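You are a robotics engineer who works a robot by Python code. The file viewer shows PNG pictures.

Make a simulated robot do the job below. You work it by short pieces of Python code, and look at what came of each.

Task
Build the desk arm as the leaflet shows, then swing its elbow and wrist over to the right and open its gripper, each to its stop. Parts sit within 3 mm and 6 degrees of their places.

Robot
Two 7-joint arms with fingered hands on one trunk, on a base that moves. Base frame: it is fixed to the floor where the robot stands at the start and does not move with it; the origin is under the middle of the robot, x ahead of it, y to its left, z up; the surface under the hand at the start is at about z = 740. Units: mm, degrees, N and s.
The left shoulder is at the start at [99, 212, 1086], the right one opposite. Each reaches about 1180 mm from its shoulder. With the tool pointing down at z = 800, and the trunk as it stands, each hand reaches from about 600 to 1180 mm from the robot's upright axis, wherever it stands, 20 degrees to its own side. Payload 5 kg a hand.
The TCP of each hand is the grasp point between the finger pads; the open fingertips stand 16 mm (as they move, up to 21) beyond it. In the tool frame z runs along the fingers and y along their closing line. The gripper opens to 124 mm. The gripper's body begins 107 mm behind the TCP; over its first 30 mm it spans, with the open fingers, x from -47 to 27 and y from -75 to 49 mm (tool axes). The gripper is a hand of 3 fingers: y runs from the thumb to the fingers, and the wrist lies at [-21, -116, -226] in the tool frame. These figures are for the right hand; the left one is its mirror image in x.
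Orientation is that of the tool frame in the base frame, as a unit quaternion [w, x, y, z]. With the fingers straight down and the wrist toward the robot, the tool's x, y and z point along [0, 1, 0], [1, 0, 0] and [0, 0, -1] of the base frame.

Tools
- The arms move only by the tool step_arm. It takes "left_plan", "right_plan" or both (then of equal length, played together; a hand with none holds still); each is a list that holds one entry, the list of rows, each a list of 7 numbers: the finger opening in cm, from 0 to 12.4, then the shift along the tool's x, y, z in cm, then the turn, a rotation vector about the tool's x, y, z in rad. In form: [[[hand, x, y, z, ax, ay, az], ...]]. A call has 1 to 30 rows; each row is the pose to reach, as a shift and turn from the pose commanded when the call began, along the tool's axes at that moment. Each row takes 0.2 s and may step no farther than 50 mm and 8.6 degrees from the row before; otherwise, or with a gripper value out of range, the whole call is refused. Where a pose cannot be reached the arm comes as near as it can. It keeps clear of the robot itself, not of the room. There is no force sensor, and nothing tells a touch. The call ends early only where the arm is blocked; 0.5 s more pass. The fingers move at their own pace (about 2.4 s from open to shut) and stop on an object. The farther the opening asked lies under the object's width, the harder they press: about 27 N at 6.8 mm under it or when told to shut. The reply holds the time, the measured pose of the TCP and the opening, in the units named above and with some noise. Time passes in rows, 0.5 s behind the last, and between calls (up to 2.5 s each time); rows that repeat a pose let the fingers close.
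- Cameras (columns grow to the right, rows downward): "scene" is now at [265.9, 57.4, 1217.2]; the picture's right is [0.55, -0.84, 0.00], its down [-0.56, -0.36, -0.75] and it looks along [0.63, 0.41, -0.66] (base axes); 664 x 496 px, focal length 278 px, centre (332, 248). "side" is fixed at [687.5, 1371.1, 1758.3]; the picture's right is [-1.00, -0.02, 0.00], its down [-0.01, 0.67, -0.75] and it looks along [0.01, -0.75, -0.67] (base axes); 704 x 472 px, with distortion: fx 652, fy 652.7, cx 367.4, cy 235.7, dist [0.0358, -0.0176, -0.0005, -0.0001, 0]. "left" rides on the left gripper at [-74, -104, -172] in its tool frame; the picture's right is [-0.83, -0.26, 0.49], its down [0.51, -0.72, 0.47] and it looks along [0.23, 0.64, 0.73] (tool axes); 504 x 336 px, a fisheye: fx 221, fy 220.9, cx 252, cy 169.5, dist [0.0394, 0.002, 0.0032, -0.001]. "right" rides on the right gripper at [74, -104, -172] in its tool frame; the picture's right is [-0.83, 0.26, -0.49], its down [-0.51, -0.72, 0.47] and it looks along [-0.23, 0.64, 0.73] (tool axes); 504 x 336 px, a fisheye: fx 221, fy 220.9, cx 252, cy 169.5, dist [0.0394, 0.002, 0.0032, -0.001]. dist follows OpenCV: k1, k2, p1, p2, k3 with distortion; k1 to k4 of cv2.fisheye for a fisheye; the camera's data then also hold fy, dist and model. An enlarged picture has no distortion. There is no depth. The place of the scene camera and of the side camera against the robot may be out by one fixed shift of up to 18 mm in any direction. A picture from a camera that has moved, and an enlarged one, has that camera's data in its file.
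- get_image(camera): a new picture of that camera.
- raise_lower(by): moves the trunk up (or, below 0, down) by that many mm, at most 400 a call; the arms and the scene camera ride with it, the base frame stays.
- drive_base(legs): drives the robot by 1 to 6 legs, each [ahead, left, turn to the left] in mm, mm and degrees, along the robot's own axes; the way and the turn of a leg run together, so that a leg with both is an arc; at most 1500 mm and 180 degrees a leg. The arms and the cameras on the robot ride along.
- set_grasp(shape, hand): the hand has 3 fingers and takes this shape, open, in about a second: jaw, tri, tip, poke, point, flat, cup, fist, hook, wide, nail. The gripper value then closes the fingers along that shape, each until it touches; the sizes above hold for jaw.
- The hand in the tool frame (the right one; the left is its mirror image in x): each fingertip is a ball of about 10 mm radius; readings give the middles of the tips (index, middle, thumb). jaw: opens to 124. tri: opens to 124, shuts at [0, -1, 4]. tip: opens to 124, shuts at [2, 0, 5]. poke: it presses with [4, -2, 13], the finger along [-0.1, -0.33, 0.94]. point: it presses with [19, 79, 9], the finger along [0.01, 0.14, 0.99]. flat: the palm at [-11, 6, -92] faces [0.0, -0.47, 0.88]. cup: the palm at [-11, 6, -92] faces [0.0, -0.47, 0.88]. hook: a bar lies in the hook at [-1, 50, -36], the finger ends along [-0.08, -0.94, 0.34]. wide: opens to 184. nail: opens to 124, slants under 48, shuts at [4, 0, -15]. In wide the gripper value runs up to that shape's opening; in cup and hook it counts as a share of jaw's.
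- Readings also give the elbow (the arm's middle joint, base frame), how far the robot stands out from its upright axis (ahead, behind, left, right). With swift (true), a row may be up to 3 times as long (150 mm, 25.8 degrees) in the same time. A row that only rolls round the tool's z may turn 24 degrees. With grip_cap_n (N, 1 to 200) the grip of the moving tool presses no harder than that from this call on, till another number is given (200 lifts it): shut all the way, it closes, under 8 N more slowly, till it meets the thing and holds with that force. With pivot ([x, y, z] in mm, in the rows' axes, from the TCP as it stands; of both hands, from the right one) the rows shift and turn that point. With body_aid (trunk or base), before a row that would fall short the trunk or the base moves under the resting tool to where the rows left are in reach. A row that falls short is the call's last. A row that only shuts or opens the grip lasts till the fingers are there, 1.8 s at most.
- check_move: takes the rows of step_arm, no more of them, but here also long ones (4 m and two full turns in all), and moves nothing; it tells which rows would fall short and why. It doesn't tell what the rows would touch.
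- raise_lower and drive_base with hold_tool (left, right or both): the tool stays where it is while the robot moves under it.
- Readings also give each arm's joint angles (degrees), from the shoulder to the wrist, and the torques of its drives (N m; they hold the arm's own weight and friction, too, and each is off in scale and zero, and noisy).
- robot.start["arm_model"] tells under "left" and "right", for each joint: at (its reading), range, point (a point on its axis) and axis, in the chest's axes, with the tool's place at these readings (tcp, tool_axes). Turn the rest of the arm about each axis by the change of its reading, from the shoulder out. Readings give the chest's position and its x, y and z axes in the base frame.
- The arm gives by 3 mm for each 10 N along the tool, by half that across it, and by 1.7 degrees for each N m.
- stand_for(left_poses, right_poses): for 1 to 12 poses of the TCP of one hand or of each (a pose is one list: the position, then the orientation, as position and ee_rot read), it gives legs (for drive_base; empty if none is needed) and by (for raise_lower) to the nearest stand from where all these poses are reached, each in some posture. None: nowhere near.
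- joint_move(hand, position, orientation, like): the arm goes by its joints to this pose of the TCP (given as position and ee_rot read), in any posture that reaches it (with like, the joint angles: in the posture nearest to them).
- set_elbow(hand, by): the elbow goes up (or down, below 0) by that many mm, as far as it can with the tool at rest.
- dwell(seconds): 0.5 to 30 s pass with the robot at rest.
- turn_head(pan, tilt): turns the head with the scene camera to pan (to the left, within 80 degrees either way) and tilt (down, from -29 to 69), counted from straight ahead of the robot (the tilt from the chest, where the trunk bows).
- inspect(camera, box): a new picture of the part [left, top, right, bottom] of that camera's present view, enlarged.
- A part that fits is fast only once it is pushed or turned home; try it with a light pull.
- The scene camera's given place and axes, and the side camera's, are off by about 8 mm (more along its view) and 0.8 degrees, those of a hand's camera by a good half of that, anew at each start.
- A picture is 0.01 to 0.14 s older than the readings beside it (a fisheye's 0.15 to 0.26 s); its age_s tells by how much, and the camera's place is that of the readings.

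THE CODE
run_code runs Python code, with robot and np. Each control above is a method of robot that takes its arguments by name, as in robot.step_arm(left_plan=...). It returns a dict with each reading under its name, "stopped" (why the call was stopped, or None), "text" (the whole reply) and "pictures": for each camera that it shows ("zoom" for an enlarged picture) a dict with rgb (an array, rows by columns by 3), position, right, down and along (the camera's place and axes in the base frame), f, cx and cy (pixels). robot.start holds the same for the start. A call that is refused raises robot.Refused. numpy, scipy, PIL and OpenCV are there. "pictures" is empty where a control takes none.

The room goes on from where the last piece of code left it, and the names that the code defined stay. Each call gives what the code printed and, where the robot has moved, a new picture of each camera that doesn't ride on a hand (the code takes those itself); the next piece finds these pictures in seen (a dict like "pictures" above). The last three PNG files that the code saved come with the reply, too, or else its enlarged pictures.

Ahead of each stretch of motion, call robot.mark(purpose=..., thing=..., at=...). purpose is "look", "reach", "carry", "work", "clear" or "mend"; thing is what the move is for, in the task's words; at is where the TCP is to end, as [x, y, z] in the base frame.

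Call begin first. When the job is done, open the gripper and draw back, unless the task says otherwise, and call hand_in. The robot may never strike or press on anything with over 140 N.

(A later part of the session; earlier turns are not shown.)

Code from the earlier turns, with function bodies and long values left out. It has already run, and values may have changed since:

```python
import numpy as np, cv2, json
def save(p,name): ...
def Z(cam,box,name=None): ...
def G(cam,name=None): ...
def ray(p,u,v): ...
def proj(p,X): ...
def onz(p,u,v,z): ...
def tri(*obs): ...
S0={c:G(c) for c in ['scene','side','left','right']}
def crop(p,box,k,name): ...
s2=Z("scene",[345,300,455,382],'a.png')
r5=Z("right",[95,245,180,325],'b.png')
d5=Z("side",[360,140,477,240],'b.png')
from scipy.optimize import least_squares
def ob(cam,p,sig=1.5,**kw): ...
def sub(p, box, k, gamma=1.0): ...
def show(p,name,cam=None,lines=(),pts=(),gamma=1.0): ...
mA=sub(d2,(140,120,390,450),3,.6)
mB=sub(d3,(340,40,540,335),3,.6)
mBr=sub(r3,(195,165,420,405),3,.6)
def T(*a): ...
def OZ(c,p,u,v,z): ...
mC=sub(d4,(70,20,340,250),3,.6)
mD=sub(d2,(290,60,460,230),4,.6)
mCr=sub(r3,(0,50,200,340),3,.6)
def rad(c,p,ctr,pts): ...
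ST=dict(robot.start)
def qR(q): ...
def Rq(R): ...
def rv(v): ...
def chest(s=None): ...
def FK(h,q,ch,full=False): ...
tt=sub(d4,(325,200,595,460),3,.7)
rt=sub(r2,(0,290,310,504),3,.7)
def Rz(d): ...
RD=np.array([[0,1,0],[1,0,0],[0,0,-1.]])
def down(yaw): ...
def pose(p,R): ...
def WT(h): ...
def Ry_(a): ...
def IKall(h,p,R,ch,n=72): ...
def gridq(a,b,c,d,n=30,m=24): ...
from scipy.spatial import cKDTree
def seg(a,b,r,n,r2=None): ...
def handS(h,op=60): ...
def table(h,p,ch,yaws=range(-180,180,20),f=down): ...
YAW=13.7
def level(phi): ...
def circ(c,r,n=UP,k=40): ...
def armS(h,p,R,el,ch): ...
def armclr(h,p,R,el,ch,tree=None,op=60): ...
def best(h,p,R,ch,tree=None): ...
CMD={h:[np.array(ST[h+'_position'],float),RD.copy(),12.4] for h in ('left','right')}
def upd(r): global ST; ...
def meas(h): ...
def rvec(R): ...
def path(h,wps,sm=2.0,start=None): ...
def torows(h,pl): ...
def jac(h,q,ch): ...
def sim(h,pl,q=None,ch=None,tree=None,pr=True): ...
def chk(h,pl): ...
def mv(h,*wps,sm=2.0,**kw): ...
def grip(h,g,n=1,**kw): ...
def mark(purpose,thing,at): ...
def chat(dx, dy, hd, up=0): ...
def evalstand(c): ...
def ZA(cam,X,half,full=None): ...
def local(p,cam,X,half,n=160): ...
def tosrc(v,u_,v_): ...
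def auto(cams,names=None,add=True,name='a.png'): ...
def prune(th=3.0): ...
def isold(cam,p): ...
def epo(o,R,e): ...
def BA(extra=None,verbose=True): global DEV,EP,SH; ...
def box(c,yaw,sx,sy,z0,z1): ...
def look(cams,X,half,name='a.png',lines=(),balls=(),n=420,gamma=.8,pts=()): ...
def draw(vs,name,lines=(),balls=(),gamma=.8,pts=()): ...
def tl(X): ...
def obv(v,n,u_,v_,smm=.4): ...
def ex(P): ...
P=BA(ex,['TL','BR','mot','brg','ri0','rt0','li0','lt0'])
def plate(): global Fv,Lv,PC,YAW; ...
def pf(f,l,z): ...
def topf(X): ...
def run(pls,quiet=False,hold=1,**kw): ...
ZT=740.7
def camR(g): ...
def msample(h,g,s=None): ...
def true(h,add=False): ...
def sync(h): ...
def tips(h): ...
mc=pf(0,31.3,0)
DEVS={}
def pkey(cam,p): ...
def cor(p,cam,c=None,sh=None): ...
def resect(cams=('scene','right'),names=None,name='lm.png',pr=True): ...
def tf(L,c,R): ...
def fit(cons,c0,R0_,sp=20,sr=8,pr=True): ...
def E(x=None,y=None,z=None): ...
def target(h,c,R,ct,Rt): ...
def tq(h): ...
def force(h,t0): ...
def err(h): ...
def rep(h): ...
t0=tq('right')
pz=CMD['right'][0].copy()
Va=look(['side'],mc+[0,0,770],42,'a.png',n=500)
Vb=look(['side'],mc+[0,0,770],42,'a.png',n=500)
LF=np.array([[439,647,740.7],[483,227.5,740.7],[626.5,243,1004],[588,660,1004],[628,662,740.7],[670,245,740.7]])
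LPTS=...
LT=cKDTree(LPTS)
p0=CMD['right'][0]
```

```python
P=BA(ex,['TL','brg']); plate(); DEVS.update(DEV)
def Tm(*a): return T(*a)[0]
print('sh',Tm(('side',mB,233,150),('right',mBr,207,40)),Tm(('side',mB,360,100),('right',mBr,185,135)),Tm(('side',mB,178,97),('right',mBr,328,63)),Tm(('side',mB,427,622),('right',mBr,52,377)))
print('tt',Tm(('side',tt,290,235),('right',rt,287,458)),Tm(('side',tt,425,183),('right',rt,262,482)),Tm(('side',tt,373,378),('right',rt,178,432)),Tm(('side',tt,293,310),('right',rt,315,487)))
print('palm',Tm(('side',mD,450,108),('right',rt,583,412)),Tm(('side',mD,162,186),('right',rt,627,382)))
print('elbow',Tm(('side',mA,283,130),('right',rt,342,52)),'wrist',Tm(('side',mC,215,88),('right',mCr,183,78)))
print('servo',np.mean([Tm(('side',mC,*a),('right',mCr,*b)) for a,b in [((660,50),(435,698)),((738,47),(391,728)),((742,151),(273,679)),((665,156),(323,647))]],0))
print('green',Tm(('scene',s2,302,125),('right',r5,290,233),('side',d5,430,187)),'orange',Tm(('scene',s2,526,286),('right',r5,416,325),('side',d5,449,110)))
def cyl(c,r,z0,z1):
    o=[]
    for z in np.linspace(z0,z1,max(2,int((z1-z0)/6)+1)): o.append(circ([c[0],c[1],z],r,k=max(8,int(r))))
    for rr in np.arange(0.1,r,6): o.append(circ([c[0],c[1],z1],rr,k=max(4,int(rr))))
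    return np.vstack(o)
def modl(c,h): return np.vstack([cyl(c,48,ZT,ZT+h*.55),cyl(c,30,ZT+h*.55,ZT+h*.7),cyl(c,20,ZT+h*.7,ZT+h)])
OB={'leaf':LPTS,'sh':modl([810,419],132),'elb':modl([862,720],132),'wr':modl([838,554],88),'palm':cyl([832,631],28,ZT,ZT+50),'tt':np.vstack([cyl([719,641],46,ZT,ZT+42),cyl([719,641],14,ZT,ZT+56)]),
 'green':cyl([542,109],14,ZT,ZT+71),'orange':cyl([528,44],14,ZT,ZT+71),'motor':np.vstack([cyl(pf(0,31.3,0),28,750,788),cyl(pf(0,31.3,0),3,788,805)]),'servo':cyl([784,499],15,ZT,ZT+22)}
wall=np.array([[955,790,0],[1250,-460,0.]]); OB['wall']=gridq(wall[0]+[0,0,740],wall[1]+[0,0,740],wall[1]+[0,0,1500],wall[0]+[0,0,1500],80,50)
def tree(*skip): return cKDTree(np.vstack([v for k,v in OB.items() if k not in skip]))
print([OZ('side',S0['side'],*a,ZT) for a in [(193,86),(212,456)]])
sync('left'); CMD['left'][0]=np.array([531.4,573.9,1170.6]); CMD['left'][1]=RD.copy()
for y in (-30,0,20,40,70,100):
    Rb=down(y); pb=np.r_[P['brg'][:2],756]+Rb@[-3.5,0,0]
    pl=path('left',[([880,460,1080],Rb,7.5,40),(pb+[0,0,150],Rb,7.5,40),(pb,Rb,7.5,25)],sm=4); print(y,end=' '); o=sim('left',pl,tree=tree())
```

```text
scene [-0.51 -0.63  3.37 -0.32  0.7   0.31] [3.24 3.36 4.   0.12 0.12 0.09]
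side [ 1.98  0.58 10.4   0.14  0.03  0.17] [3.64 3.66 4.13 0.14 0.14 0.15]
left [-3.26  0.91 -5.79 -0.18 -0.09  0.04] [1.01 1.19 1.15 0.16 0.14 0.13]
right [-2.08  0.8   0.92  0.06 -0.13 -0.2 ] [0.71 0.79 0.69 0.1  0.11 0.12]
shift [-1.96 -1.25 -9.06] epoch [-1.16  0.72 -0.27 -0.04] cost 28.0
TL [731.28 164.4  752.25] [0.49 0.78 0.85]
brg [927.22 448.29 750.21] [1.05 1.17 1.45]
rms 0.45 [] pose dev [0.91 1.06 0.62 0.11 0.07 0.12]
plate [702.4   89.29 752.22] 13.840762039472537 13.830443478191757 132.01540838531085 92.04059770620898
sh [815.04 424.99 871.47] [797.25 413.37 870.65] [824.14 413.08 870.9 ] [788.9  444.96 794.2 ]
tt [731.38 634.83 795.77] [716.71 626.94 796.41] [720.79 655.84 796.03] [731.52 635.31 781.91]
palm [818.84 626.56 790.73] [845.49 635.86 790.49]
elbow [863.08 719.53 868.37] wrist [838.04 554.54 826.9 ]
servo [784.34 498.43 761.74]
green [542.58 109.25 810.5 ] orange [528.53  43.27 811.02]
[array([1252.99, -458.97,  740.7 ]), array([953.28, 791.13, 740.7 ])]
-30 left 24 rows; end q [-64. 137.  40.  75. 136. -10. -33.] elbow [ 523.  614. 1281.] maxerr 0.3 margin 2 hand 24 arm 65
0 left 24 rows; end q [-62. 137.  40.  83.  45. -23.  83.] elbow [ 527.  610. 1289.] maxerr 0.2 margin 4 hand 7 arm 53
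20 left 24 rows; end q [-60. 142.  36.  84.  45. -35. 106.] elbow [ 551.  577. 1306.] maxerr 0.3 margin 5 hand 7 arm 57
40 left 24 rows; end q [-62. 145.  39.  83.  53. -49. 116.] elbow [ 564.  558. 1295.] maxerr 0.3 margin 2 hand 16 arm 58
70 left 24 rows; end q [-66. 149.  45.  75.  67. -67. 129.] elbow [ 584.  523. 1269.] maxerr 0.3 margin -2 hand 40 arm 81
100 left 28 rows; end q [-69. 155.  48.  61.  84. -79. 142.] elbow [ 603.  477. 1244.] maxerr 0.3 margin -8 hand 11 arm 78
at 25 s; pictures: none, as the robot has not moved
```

```python
def opts(h,p,R,tr=None,ch=None,mn=8):
    ch=ch or chest(); p=np.array(p,float); Q,EL,mg=IKall(h,p,R,ch,48); o={}
    for q,e,m in zip(Q,EL,mg):
        c=armclr(h,p,R,e,ch,tr or LT)[1]; key=(q[1]>90,q[5]>0); s=min(m,c/3)
        if s>mn and(key not in o or s>o[key][0]): o[key]=(s,q,e,m,c)
    return [(v[1].round().astype(int).tolist(),int(v[2][2]),int(v[3]),int(v[4])) for v in o.values()]
HUB=pf(0,-21.8,0)
for nm,p,ys in [('brg',[927,448,756],[-20,20,60]),('hub',HUB+[0,0,770],[14,194]),('tt',[719,641,795],[-153,117,-63]),('ttP',HUB+[0,0,810],[14,104,-76]),('sh',[810,419,846],[-55,125]),('shP',HUB+[0,0,900],[14,194]),('elb',[862,720,846],[32,-58,122]),('elbP',HUB+[0,0,1020],[194,104,-76]),('wr',[838,554,810],[-100,80]),('palm',[832,631,770],[109,19,-71])]:
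    for y in ys: print(nm,y,opts('left',p,down(y)))
```

```text
brg -20 [([109, 49, -124, 78, 80, -17, 22], 1242, 22, 42), ([109, 49, -124, 78, -100, 17, -158], 1242, 13, 42)]
brg 20 [([112, 44, -129, 84, 43, -42, 95], 1257, 18, 42), ([112, 44, -129, 84, -137, 42, -85], 1257, 18, 42)]
brg 60 [([108, 38, -122, 79, 54, -69, 120], 1231, 25, 59), ([108, 38, -122, 79, -126, 69, -60], 1231, 25, 59)]
hub 14 [([29, -3, -30, 112, -24, -90, 38], 814, 20, 61), ([26, -8, -25, 112, 152, 88, -148], 816, 11, 77)]
hub 194 [([111, 13, -126, 78, 135, -69, -122], 1249, 21, 74), ([111, 13, -126, 78, -45, 69, 58], 1249, 21, 74)]
tt -153 [([109, 1, 122, 65, -122, -90, 148], 1237, 23, 100), ([109, 1, 122, 65, 58, 90, -32], 1237, 24, 100), ([-57, 135, 24, 65, 146, -79, -163], 1317, 9, 89), ([-57, 135, 24, 65, -34, 79, 17], 1317, 9, 89)]
tt 117 [([119, 57, -133, 93, 75, -85, 157], 1290, 14, 36), ([119, 57, -133, 93, -105, 85, -23], 1290, 14, 36), ([-51, 131, 28, 93, 84, -74, 159], 1348, 13, 56), ([-51, 131, 28, 93, -96, 74, -21], 1348, 15, 56)]
tt -63 [([109, 75, -120, 82, 140, -45, -87], 1258, 24, 47), ([109, 75, -120, 82, -40, 45, 93], 1258, 27, 47), ([-42, 135, -7, 82, -143, -44, -138], 1395, 12, 63), ([-42, 125, 4, 82, 16, 39, 56], 1374, 21, 61)]
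ttP 14 [([31, -3, -30, 115, -23, -95, 36], 818, 19, 69), ([115, 19, -126, 115, -139, 77, -52], 1281, 20, 46)]
ttP 104 [([114, 5, -124, 90, -83, 93, 6], 1278, 21, 116)]
ttP -76 [([118, 31, -129, 107, 81, -17, 2], 1300, 17, 32)]
sh -55 [([117, 61, -123, 95, 118, -29, -43], 1286, 24, 65), ([117, 61, -123, 95, -62, 29, 137], 1286, 24, 65), ([-49, 126, 35, 95, 144, -20, -61], 1353, 17, 87), ([-49, 126, 35, 95, -36, 20, 119], 1353, 17, 87)]
sh 125 [([119, 34, -128, 84, -86, 93, -9], 1308, 19, 122)]
shP 14 [([112, 26, -111, 121, 44, -88, 117], 1265, 23, 91), ([112, 26, -111, 121, -136, 88, -63], 1265, 23, 91)]
shP 194 [([113, 21, -110, 86, 128, -80, -110], 1274, 34, 131), ([113, 21, -110, 86, -52, 80, 70], 1274, 34, 131)]
elb 32 [([116, -3, 121, 84, -55, -40, -74], 1290, 20, 98), ([116, -3, 121, 84, 125, 40, 106], 1290, 20, 98), ([-42, 124, 20, 84, 59, -27, 89], 1372, 22, 91), ([-42, 124, 20, 84, -121, 27, -91], 1372, 22, 91)]
elb -58 [([93, 60, -86, 47, 130, -66, -85], 1196, 33, 90), ([104, 59, -110, 47, -34, 61, 90], 1232, 37, 103), ([-56, 137, 6, 47, -153, -60, -115], 1316, 9, 132), ([-56, 137, 6, 47, 27, 60, 65], 1316, 9, 132)]
elb 122 [([112, 47, -121, 59, 80, -89, 137], 1263, 25, 121), ([112, 47, -121, 59, -100, 89, -43], 1263, 25, 121)]
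elbP 194 [([122, 22, -108, 89, 135, -85, -107], 1348, 28, 219), ([127, 20, -115, 89, -39, 81, 69], 1384, 31, 231)]
elbP 104 [([137, 6, -123, 98, -65, 96, 2], 1462, 19, 274)]
elbP -76 [([94, 41, -72, 115, 82, -64, -5], 1171, 28, 110), ([145, 30, -135, 115, -60, 19, 162], 1488, 9, 207)]
wr -100 [([101, 52, -104, 57, 135, -75, -109], 1209, 28, 69), ([106, 51, -115, 57, -38, 72, 68], 1230, 32, 81)]
wr 80 [([113, 51, -122, 90, 58, -80, 131], 1269, 24, 56), ([113, 51, -122, 90, -122, 80, -49], 1269, 24, 56), ([-55, 136, 38, 90, 67, -70, 137], 1331, 10, 81), ([-55, 136, 38, 90, -113, 70, -43], 1331, 10, 81)]
palm 109 [([110, 47, -124, 74, 73, -83, 143], 1246, 23, 60), ([110, 47, -124, 74, -107, 83, -37], 1246, 23, 60)]
palm 19 [([117, -4, 133, 90, -42, -42, -103], 1293, 13, 41), ([117, -4, 133, 90, 138, 42, 77], 1293, 13, 41), ([-47, 133, 12, 90, 24, -20, 123], 1369, 14, 33), ([-49, 128, 19, 90, -148, 23, -70], 1349, 15, 25)]
palm -71 [([104, 8, 118, 57, -73, -91, -142], 1193, 23, 72), ([104, 8, 118, 57, 107, 91, 38], 1193, 23, 72)]
at 25 s; pictures: none, as the robot has not moved
```

```python
def near(h,p,R,ql,ch=None):
    Q,EL,mg=IKall(h,np.array(p,float),R,ch or chest(),180); i=np.abs(Q-ql).sum(1).argmin(); return Q[i]
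def jsim(h,q0,q1,tr,n=25):
    ch=chest(); q0=np.array(q0,float); a=FK(h,q0,ch)[0]; b=FK(h,q1,ch)[0]; o=[]
    for t in np.linspace(0,1,n):
        p,R,pts,_=FK(h,q0+(q1-q0)*t,ch,True); u=(b-a)/np.linalg.norm(b-a); s=np.clip((p-a)@u,0,np.linalg.norm(b-a))
        o.append([np.linalg.norm(p-a-s*u),p[2],*armclr(h,p,R,pts[3],ch,tr,120),*pts[3]])
    o=np.array(o); print('  dev %.0f minz %.0f hand %.0f arm %.0f'%(o[:,0].max(),o[:,1].min(),o[:,2].min(),o[:,3].min()),'elbow z min',o[:,6].min().round())
tr=tree()
for y,ql in [(20,[112,44,-120,84,43,-42,95]),(40,[110,40,-120,84,48,-55,108]),(-20,[109,49,-120,78,80,-17,22])]:
    for pz_ in ([880,460,1100],[900,450,1000],[910,450,920]):
        q1=near('left',pz_,down(y),ql); print(y,pz_,q1.round()); jsim('left',ST['left_joint angles'],q1,tr)
        Rb=down(y); pb=np.r_[P['brg'][:2],756]+Rb@[-3.5,0,0]
        pl=path('left',[(pb+[0,0,100],Rb,7.5,40),(pb,Rb,7.5,25)],start=(np.array(pz_,float),Rb,12)); sim('left',pl,q1,tree=tr)
```

```text
20 [880, 460, 1100] [ 139.   60. -119.  104.   66.  -65.   71.]
  dev 165 minz 1095 hand 60 arm 179 elbow z min 1072.0
left 13 rows; end q [ 109.   46. -123.   84.   43.  -44.   92.] elbow [ 513.  622. 1242.] maxerr 0.2 margin 24 hand 7 arm 37
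20 [900, 450, 1000] [ 130.   56. -120.  101.   59.  -59.   77.]
  dev 174 minz 999 hand 43 arm 147 elbow z min 1068.0
left 10 rows; end q [ 109.   46. -123.   84.   43.  -44.   92.] elbow [ 512.  624. 1240.] maxerr 0.2 margin 24 hand 7 arm 36
20 [910, 450, 920] [ 122.   54. -121.   97.   53.  -54.   82.]
  dev 179 minz 920 hand 33 arm 109 elbow z min 1064.0
left 8 rows; end q [ 108.   46. -122.   84.   42.  -44.   91.] elbow [ 510.  625. 1236.] maxerr 0.2 margin 25 hand 7 arm 35
40 [880, 460, 1100] [ 138.   55. -119.  103.   65.  -78.   91.]
  dev 174 minz 1086 hand 63 arm 165 elbow z min 1068.0
left 13 rows; end q [ 109.   41. -124.   83.   47.  -57.  108.] elbow [ 536.  595. 1243.] maxerr 0.3 margin 23 hand 16 arm 50
40 [900, 450, 1000] [ 130.   52. -121.  100.   59.  -72.   97.]
  dev 186 minz 993 hand 46 arm 137 elbow z min 1063.0
left 10 rows; end q [ 109.   41. -124.   83.   47.  -57.  108.] elbow [ 536.  596. 1242.] maxerr 0.2 margin 23 hand 16 arm 49
40 [910, 450, 920] [ 123.   49. -121.   96.   54.  -67.  101.]
  dev 192 minz 916 hand 37 arm 102 elbow z min 1058.0
left 8 rows; end q [ 109.   42. -123.   83.   47.  -57.  108.] elbow [ 534.  597. 1240.] maxerr 0.3 margin 24 hand 16 arm 48
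-20 [880, 460, 1100] [ 139.   63. -120.   98.   91.  -47.   15.]
  dev 172 minz 1098 hand 59 arm 182 elbow z min 1075.0
left 13 rows; end q [ 110.   49. -125.   78.   79.  -17.   23.] elbow [ 496.  641. 1246.] maxerr 0.3 margin 22 hand 16 arm 43
-20 [900, 450, 1000] [ 129.   60. -120.   95.   86.  -38.   18.]
  dev 181 minz 1000 hand 42 arm 148 elbow z min 1072.0
left 10 rows; end q [ 108.   49. -123.   78.   78.  -18.   23.] elbow [ 492.  644. 1239.] maxerr 0.2 margin 24 hand 16 arm 40
-20 [910, 450, 920] [ 121.   58. -119.   91.   82.  -32.   20.]
  dev 187 minz 920 hand 32 arm 108 elbow z min 1069.0
left 8 rows; end q [ 107.   50. -121.   78.   78.  -19.   22.] elbow [ 489.  646. 1233.] maxerr 0.3 margin 26 hand 16 arm 37
at 25 s; pictures: none, as the robot has not moved
```

```python
p0=CMD['right'][0].copy(); pw=np.array([730,-150,890.])
pl=path('right',[(p0+[0,0,60],None,5.8,18),(pw,down(60),5.8,40)],sm=2.5); sim('right',pl,tree=tree('motor'))
mark('clear','motor',pw); run({'right':pl},hold=0)
pj=np.array([880,460,1120.]); Rj=down(20); q1=near('left',pj,Rj,[139,60,-119,104,66,-65,71]); jsim('left',ST['left_joint angles'],q1,tr)
mark('reach','bearing',pj)
r=robot.joint_move(hand='left',position=pj.tolist(),orientation=Rq(Rj),like=q1.tolist()); upd(r); print(r['stopped'],q1)
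CMD['left']=[pj.copy(),Rj.copy(),12.4]; rep('left')
```

```text
right 13 rows; end q [ 89.  67. -83. 112.  88. -44. -20.] elbow [ 364. -547. 1202.] maxerr 0.1 margin 22 hand 47 arm 118
right t 27.8 cmd [ 730. -150.  890.] err(f,l,z) [ 2.57 -0.58 -0.98] rot [ 0.1 -0.   0.2] w 58.1 
  q [ 89.  66. -82. 111.  88. -45. -21.] el [ 364. -550. 1199.] tips [[7.8, 39.1, 5.2], [-14.8, 38.9, 4.4], [-0.2, -39.5, 3.5]]
  dev 167 minz 1112 hand 60 arm 180 elbow z min 1072.0
None [ 141.05   59.28 -119.37  104.03   67.8   -66.22   70.07]
left t 35.6 cmd [ 880.  460. 1120.] err(f,l,z) [ 0.17  0.95 -0.21] rot [ 0.1 -0.1 -0.2] w 123.8 
  q [ 136.   60. -113.  104.   66.  -69.   68.] el [ 408.  704. 1373.] tips [[-9.1, 70.2, 4.1], [16.8, 72.0, 4.5], [0.3, -72.1, 1.9]]
at 36 s; pictures: scene, side
```

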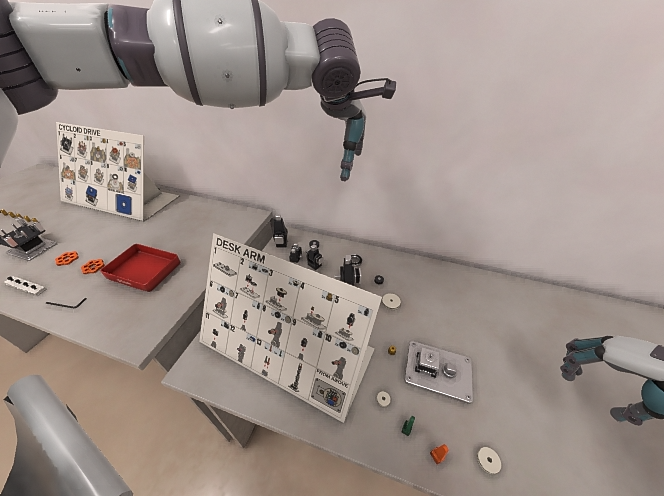

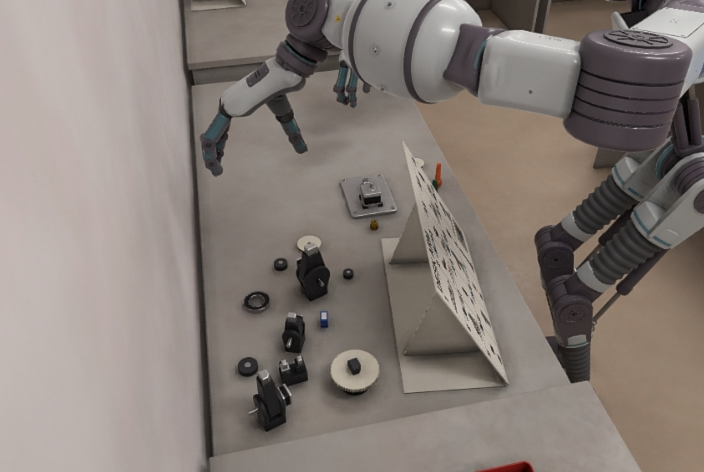

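```python
f_=auto(['left'],name='lm.png'); lA=G('left','a.png')
lA_z={k:ZA('left',X,70,lA) for k,X in dict(sh=[810,419,810],wr=[838,554,790],palm=[832,631,770],elb=[862,720,810],tt=[719,641,780],servo=[784,498,755],brg=[927,448,748]).items()}
Rb=down(65); pb=np.r_[P['brg'][:2],800]+Rb@[-3.5,0,0]
pl=path('left',[(pb+[0,0,110],Rb,7.6,40),(pb,Rb,7.6,25)],sm=3); sim('left',pl,tree=tr)
mark('reach','bearing',pb); run({'left':pl})
f_=auto(['left'],name='lm2.png'); P=BA(ex,['TL','brg']); DEVS.update(DEV)
V=look(['scene','side','left'],P['brg'],40,'b.png',[circ(P['brg'],27.5),circ(P['brg'],15),circ(np.r_[P['brg'][:2],ZT],27.5)],n=480)
```

```text
left 14 rows; end q [ 109.   39. -118.   80.   56.  -75.  121.] elbow [ 550.  575. 1246.] maxerr 0.1 margin 29 hand 40 arm 84
left t 38.7 cmd [930.39 446.81 800.  ] err(f,l,z) [-0.04 -0.68 -0.49] rot [ 0.1 -0.  -0.1] w 74.8 
  q [ 110.   39. -118.   80.   56.  -75.  121.] el [ 552.  576. 1245.] tips [[-8.2, 47.0, 4.4], [15.0, 46.7, 4.9], [0.4, -48.9, 5.0]]
scene [-0.11 -0.72  2.67 -0.36  0.65  0.28] [3.21 3.34 3.97 0.11 0.11 0.09]
side [2.1  1.31 9.09 0.16 0.04 0.1 ] [3.57 3.65 3.94 0.14 0.14 0.15]
left [-3.44  0.21 -7.31 -0.32 -0.06  0.03] [0.84 0.94 0.84 0.13 0.12 0.11]
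right [-1.94  0.56  0.81  0.05 -0.17 -0.25] [0.69 0.76 0.67 0.1  0.11 0.11]
shift [-1.71 -0.98 -9.06] epoch [-1.02  0.78 -0.23 -0.04] cost 32.6
TL [731.24 164.52 752.16] [0.48 0.71 0.77]
brg [927.15 448.87 749.76] [0.92 1.08 1.39]
rms 0.45 [] pose dev [0.96 0.95 0.91 0.11 0.15 0.12]
at 39 s; pictures: scene, side, a.png, lm2.png, b.png
```

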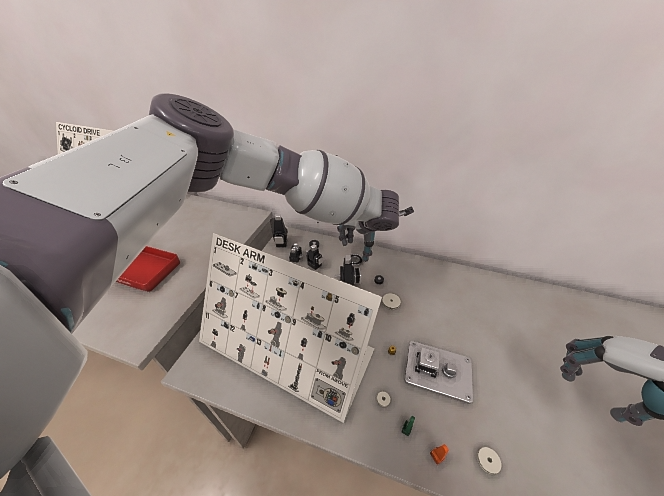

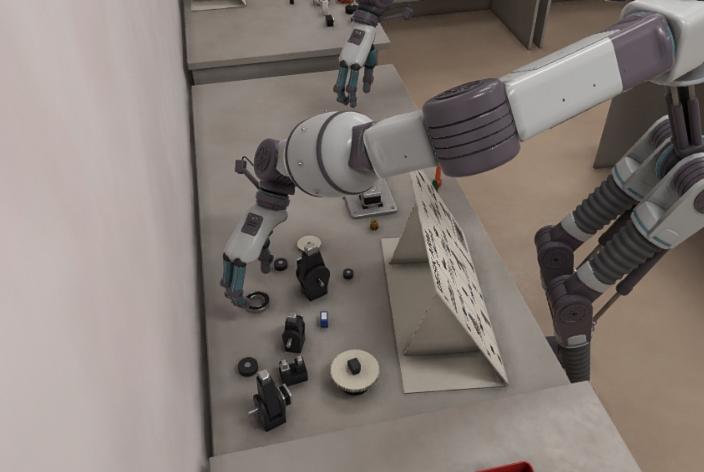

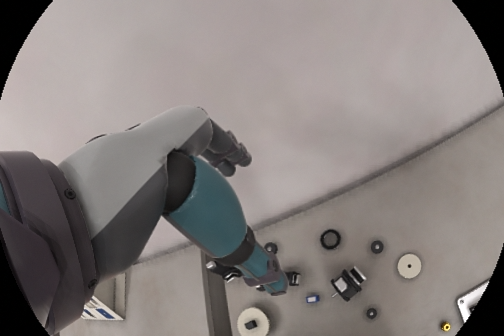

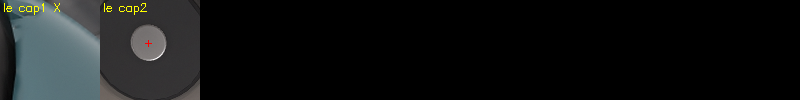

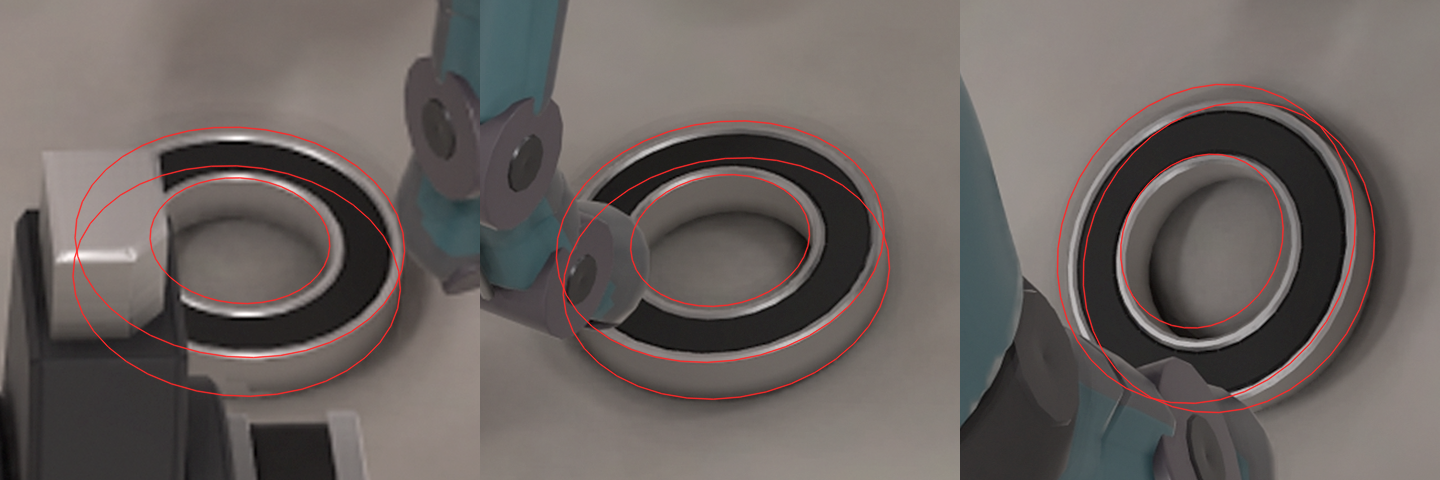

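```python
obv(V['scene'],'brg',243,245,.3); obv(V['side'],'brg',242,241,.3); obv(V['left'],'brg',249,252,.25)
P=BA(ex,['brg']); DEVS.update(DEV)
t0=tq('left')
pg=np.r_[P['brg'][:2],756.3]+Rb@[-3.5,0,0]
mark('reach','bearing',pg)
mv('left',(pg+[0,0,8],Rb,7.0,14),(pg,Rb,7.0,4),sm=1.5); print(force('left',t0))
V=look(['scene','side','left'],P['brg'],55,'a.png',[circ(P['brg'],27),circ(np.r_[P['brg'][:2],ZT],27)],tips('left'),n=500)
```

```text
scene [ 0.1  -0.74  2.3  -0.38  0.63  0.28] [3.2  3.33 3.97 0.11 0.11 0.09]
side [2.13 1.64 8.69 0.17 0.05 0.06] [3.56 3.66 3.93 0.14 0.14 0.15]
left [-3.45 -0.2  -7.74 -0.35 -0.06  0.04] [0.84 0.91 0.82 0.13 0.12 0.11]
right [-1.88  0.65  0.82  0.04 -0.18 -0.27] [0.69 0.76 0.68 0.1  0.1  0.11]
shift [-1.58 -1.08 -9.14] epoch [-0.97  0.84 -0.29 -0.04] cost 35.2
brg [926.93 447.67 748.03] [0.63 0.7  0.93]
rms 0.49 [] pose dev [0.88 0.87 0.77 0.11 0.14 0.11]
left t 40.5 cmd [930.1  446.19 756.3 ] err(f,l,z) [ 0.13  0.8  -0.47] rot [-0.1 -0.1 -0. ] w 70.3 
  q [ 106.   37. -119.   76.   55.  -72.  122.] el [ 556.  560. 1219.] tips [[-7.9, 43.5, 5.1], [14.7, 45.0, 5.2], [0.4, -45.4, 4.0]]
[ 0.05  0.27 -1.46]
at 41 s; pictures: scene, side, a.png
```

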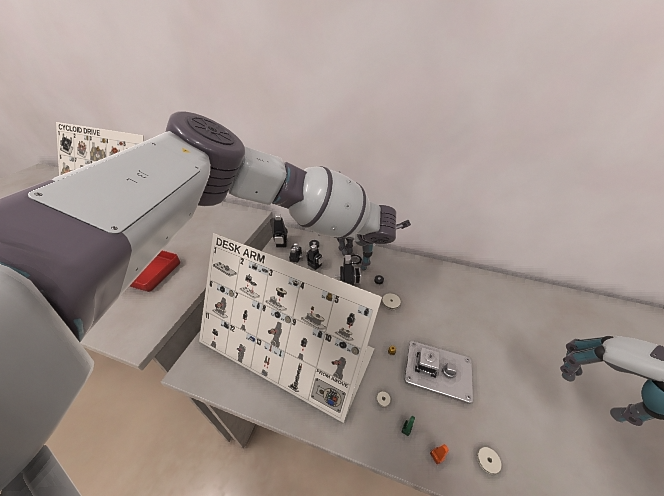

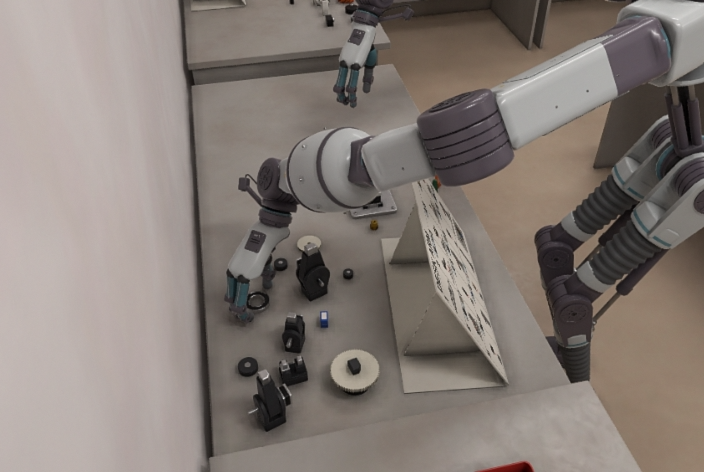

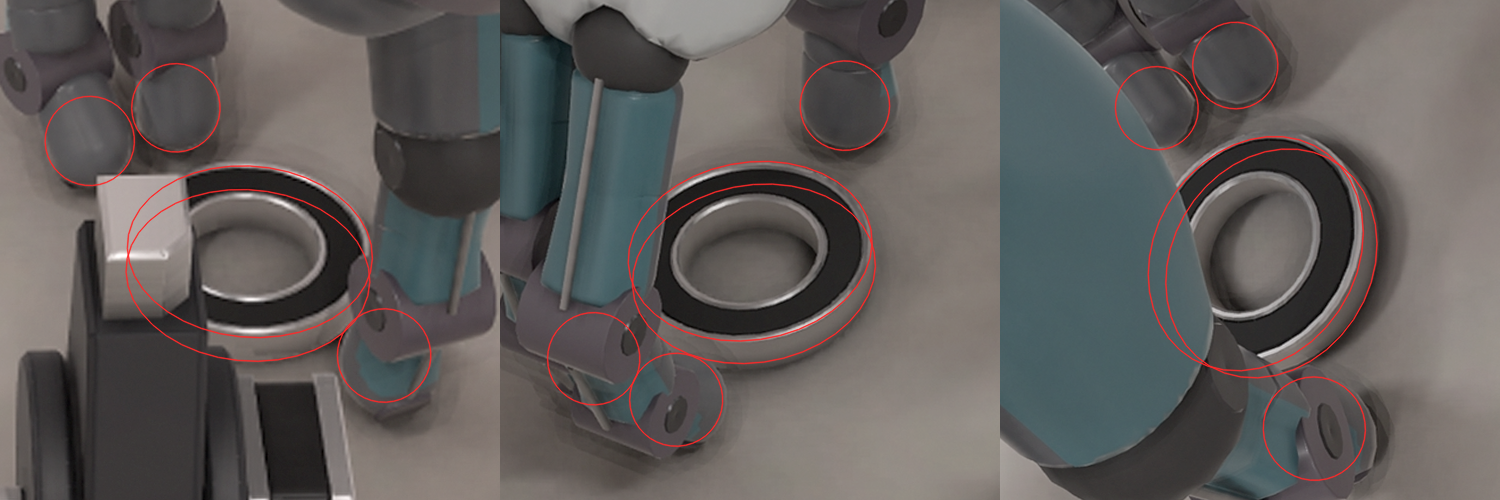

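```python
mv('left',(pg-[0,0,1.3],Rb,7.0,2),sm=1,hold=0); print(force('left',t0))
grip('left',0,hold=1,grip_cap_n=14); print(force('left',t0))
mark('carry','bearing',pg+[0,0,25])
mv('left',(pg+[0,0,25],Rb,0,8),sm=1.5)
bc=np.r_[P['brg'][:2],749+25.5]
V=look(['scene','side','left'],bc,50,'a.png',[circ(bc,27),circ(bc-[0,0,9],27)],n=500)
```

```text
left t 41.1 cmd [930.1  446.19 755.  ] err(f,l,z) [0.17 0.65 0.76] rot [-0.1 -0.2 -0. ] w 70.3 
  q [ 106.   37. -119.   76.   55.  -72.  122.] el [ 556.  560. 1219.] tips [[-7.9, 43.5, 5.1], [14.7, 45.0, 5.2], [0.4, -45.4, 4.0]]
[ 0.72 -0.15 -3.58]
left t 42.0 cmd [930.1  446.19 755.  ] err(f,l,z) [-0.31  0.17  0.78] rot [-0.1 -0.1 -0. ] w 55.0 
  q [ 106.   37. -119.   76.   55.  -72.  122.] el [ 556.  562. 1218.] tips [[-8.0, 35.5, 5.3], [15.2, 35.5, 5.2], [-0.2, -40.5, 3.9]]
[ 0.12  0.14 -4.19]
left t 43.7 cmd [930.1  446.19 781.3 ] err(f,l,z) [-0.02  0.    0.24] rot [-0.  -0.1 -0. ] w 22.1 
  q [ 108.   38. -119.   78.   56.  -74.  122.] el [ 552.  566. 1238.] tips [[-7.9, 18.3, 5.0], [15.5, 19.1, 5.1], [0.2, -21.3, 2.8]]
at 44 s; pictures: scene, side, a.png
```

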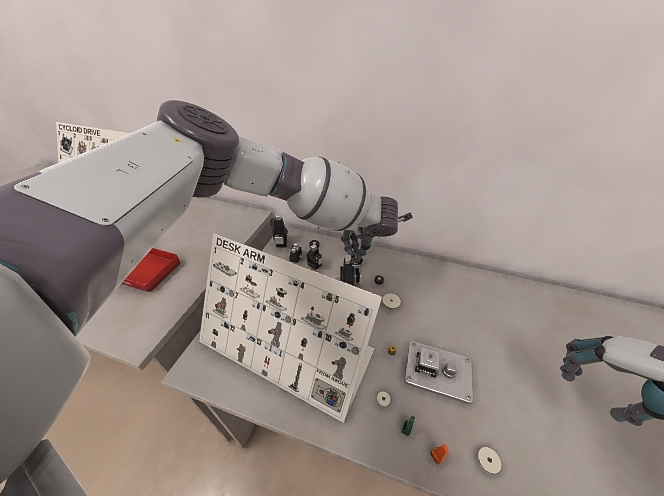

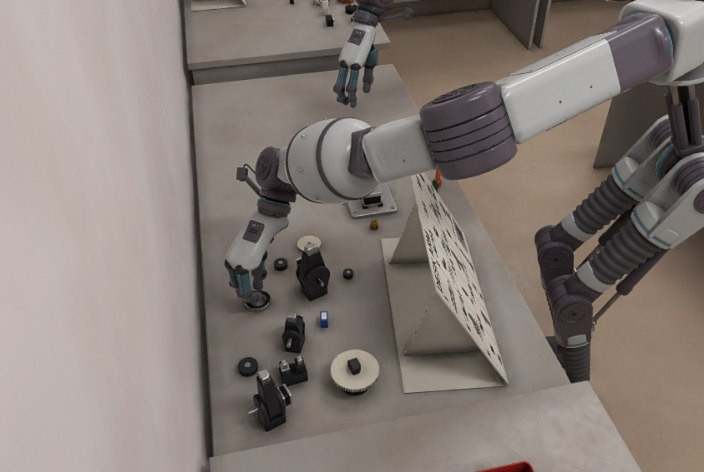

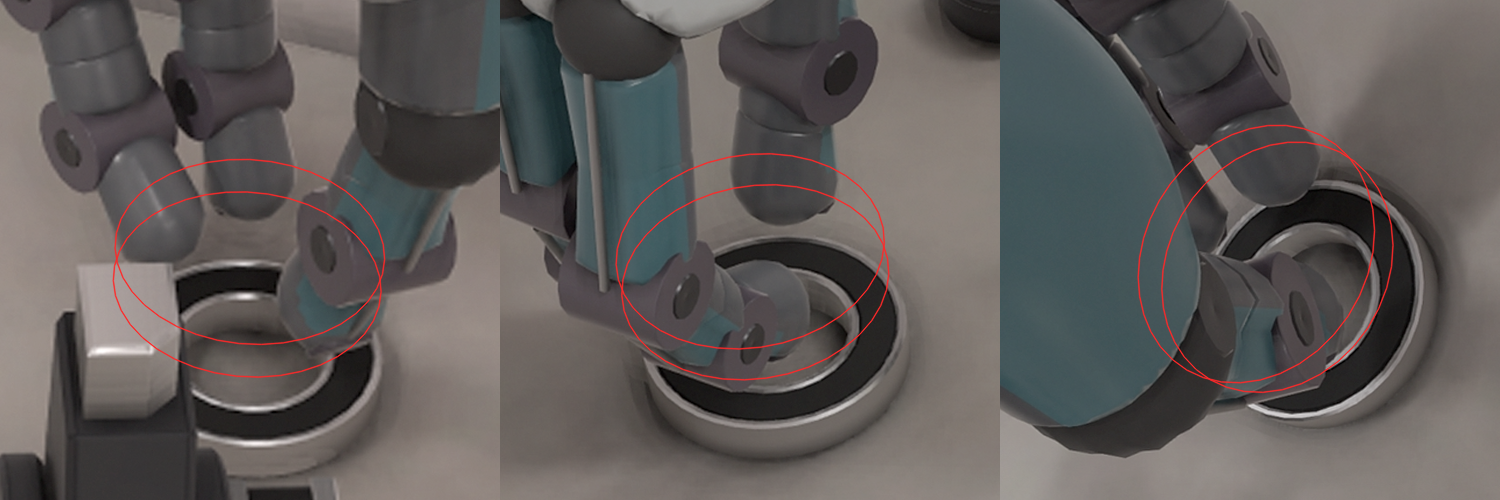

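```python
def cfit(obs,r,z=None):
    """centre of a level circle from rim pixels (view,u,v)"""
    X=np.array([onz(v,u_,v_,z) for v,u_,v_ in obs]); s=least_squares(lambda c:np.linalg.norm(X[:,:2]-c,axis=1)-r,X[:,:2].mean(0)); return s.x,s.fun.round(1)
b0=np.r_[P['brg'][:2],749]
V=look(['scene','side','left'],b0,40,'a.png',[circ(b0,27),circ(b0,15.5)],n=480)
```

```text
at 44 s; pictures: a.png
```

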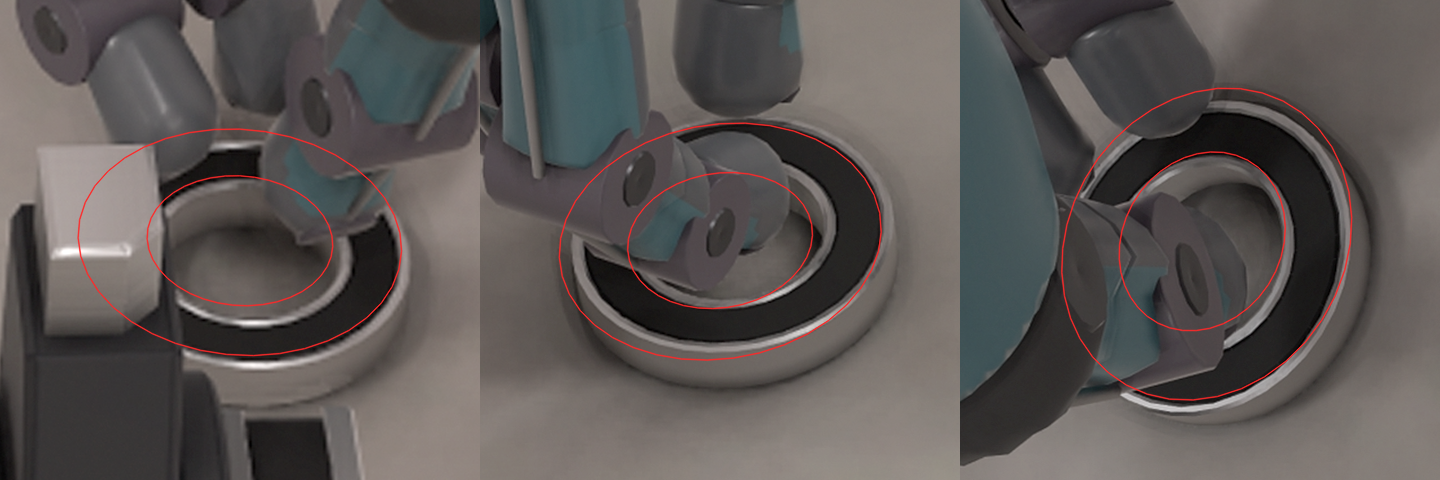

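```python
bc,e=tri((V['scene'],250,252),(V['side'],253,231),(V['left'],252,256)); print(bc,e)
pg=np.r_[bc[:2],755.6]+Rb@[-3.5,0,0]
mark('mend','bearing',pg)
pl=[(CMD['left'][0],Rb,6.8)]*3+path('left',[(pg+[0,0,14],Rb,6.8,6),(pg,Rb,6.8,5)],sm=1.5)
run({'left':pl},hold=0); print(force('left',t0))
grip('left',0,n=5,hold=0,grip_cap_n=20); print(force('left',t0))
V=look(['scene','side','left'],bc,50,'a.png',[circ(bc,27),circ(bc,15.5)],n=500)
```

```text
[925.78 444.8  748.14] [0.4, 0.5, 0.5]
left t 47.9 cmd [928.96 443.32 755.6 ] err(f,l,z) [0.98 0.88 0.04] rot [ 0.  -0.1  0.1] w 65.8 
  q [ 106.   37. -119.   76.   55.  -72.  122.] el [ 558.  563. 1221.] tips [[-8.0, 42.4, 5.4], [14.8, 43.2, 5.6], [-0.5, -44.0, 2.7]]
[ 0.47  0.04 -2.53]
left t 49.4 cmd [928.96 443.32 755.6 ] err(f,l,z) [1.05 0.7  0.3 ] rot [-0.  -0.2  0. ] w 45.2 
  q [ 106.   37. -119.   76.   55.  -72.  122.] el [ 557.  565. 1220.] tips [[-7.3, 29.9, 4.8], [15.3, 32.3, 5.8], [0.6, -34.5, 4.0]]
[ 0.44  0.6  -4.63]
at 49 s; pictures: scene, side, a.png
```

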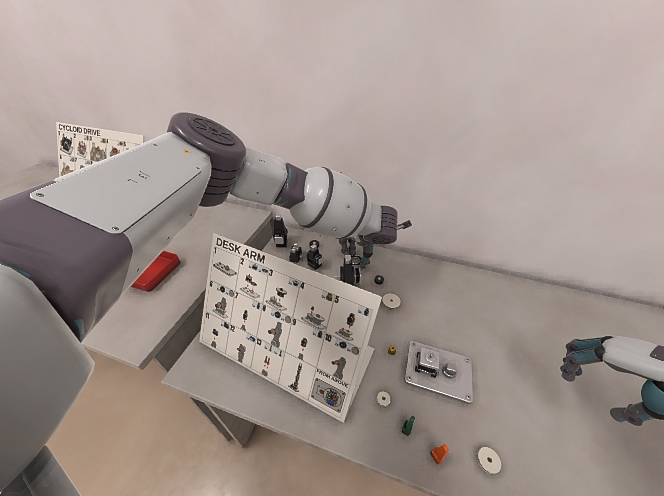

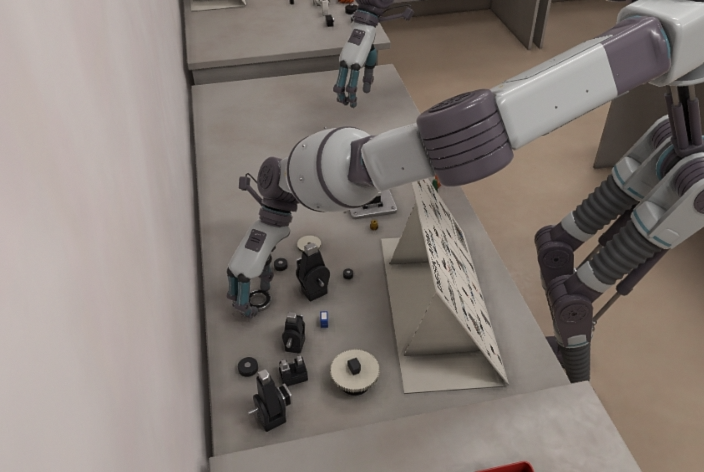

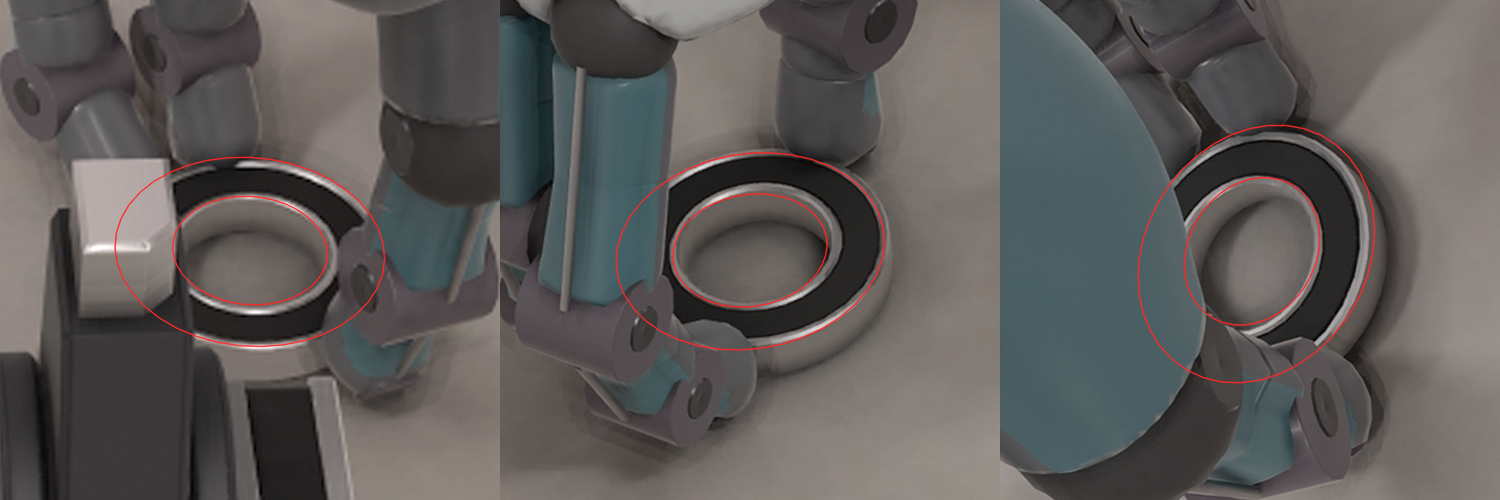

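```python
mark('carry','bearing',pg+[0,0,25])
mv('left',(pg+[0,0,25],Rb,0,7),sm=1.5)
b1=np.r_[bc[:2],749+25]
V=look(['scene','side','left'],b1,50,'a.png',[circ(b1,27),circ(b1-[0,0,9],27)],n=500)
```

```text
left t 50.9 cmd [928.96 443.32 780.6 ] err(f,l,z) [1.51 0.79 0.63] rot [ 0.1 -0.2 -0. ] w 33.9 
  q [ 108.   38. -119.   79.   56.  -74.  122.] el [ 551.  567. 1235.] tips [[-9.4, 21.7, 3.6], [16.2, 27.1, 5.4], [0.7, -26.2, 2.6]]
at 51 s; pictures: scene, side, a.png
```

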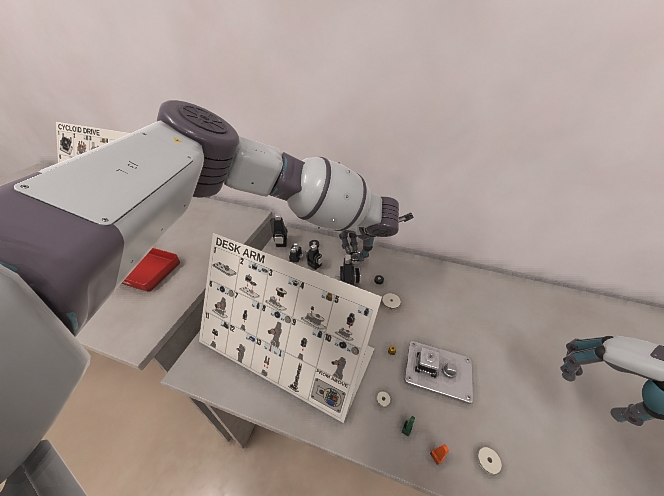

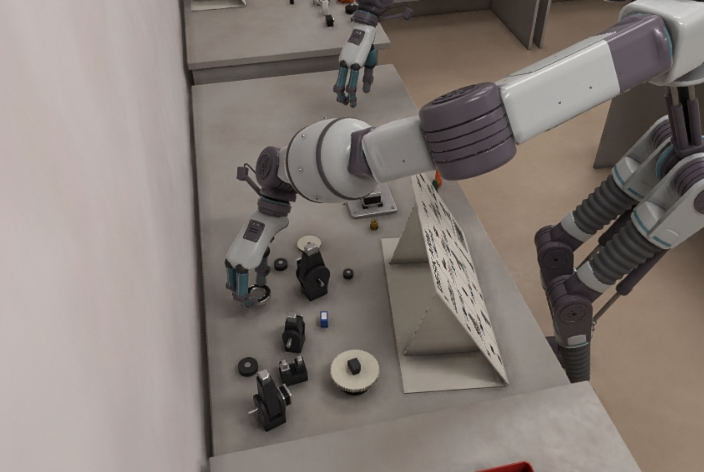

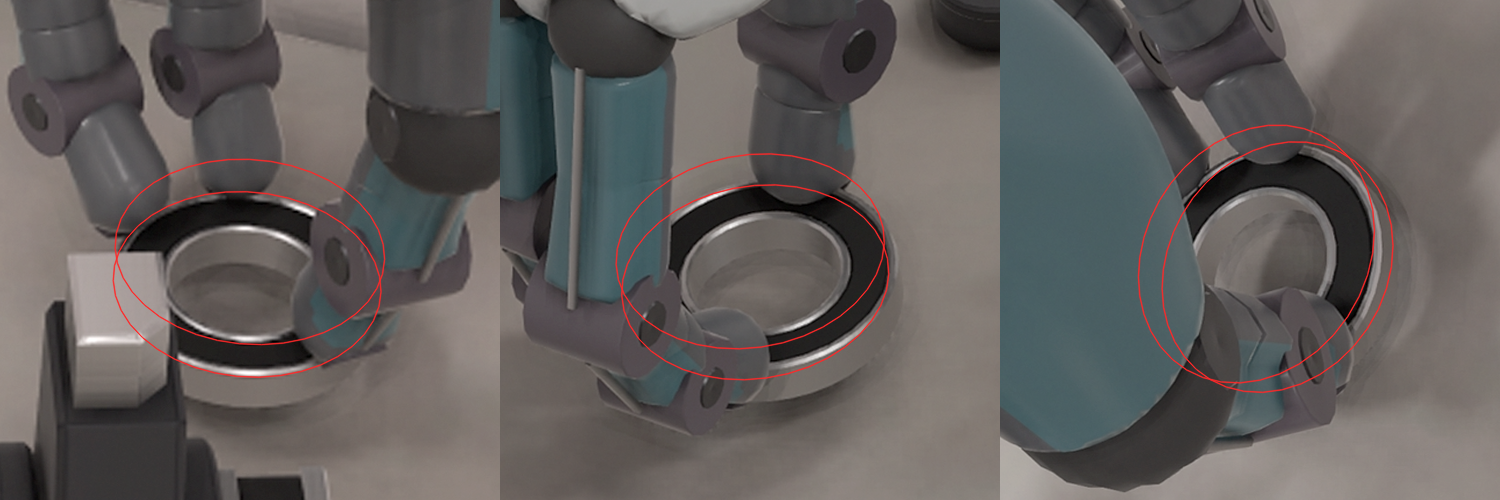

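```python
b2,e=tri((V['scene'],247,282),(V['side'],265,273),(V['left'],262,262)); print(b2,e); p,R=true('left'); print((b2-p)@R)
T3=tips('left'); print(T3)
Va=look(['scene','side','left'],T3[0]-[0,0,8],22,'a.png',n=450,gamma=.6)
Vb=look(['scene','side','left'],T3[2]-[0,0,8],22,'b.png',n=450,gamma=.6)
Vc=look(['scene','side','left'],T3[1]-[0,0,8],22,'c.png',n=450,gamma=.6)
```

```text
[924.21 444.57 767.09] [0.6, 0.7, 1.0]
[ 5.69 -2.72 13.94]
[[948.18 460.28 777.55]
 [927.28 476.01 775.71]
 [918.74 421.16 778.36]]
at 51 s; pictures: a.png, b.png, c.png
```

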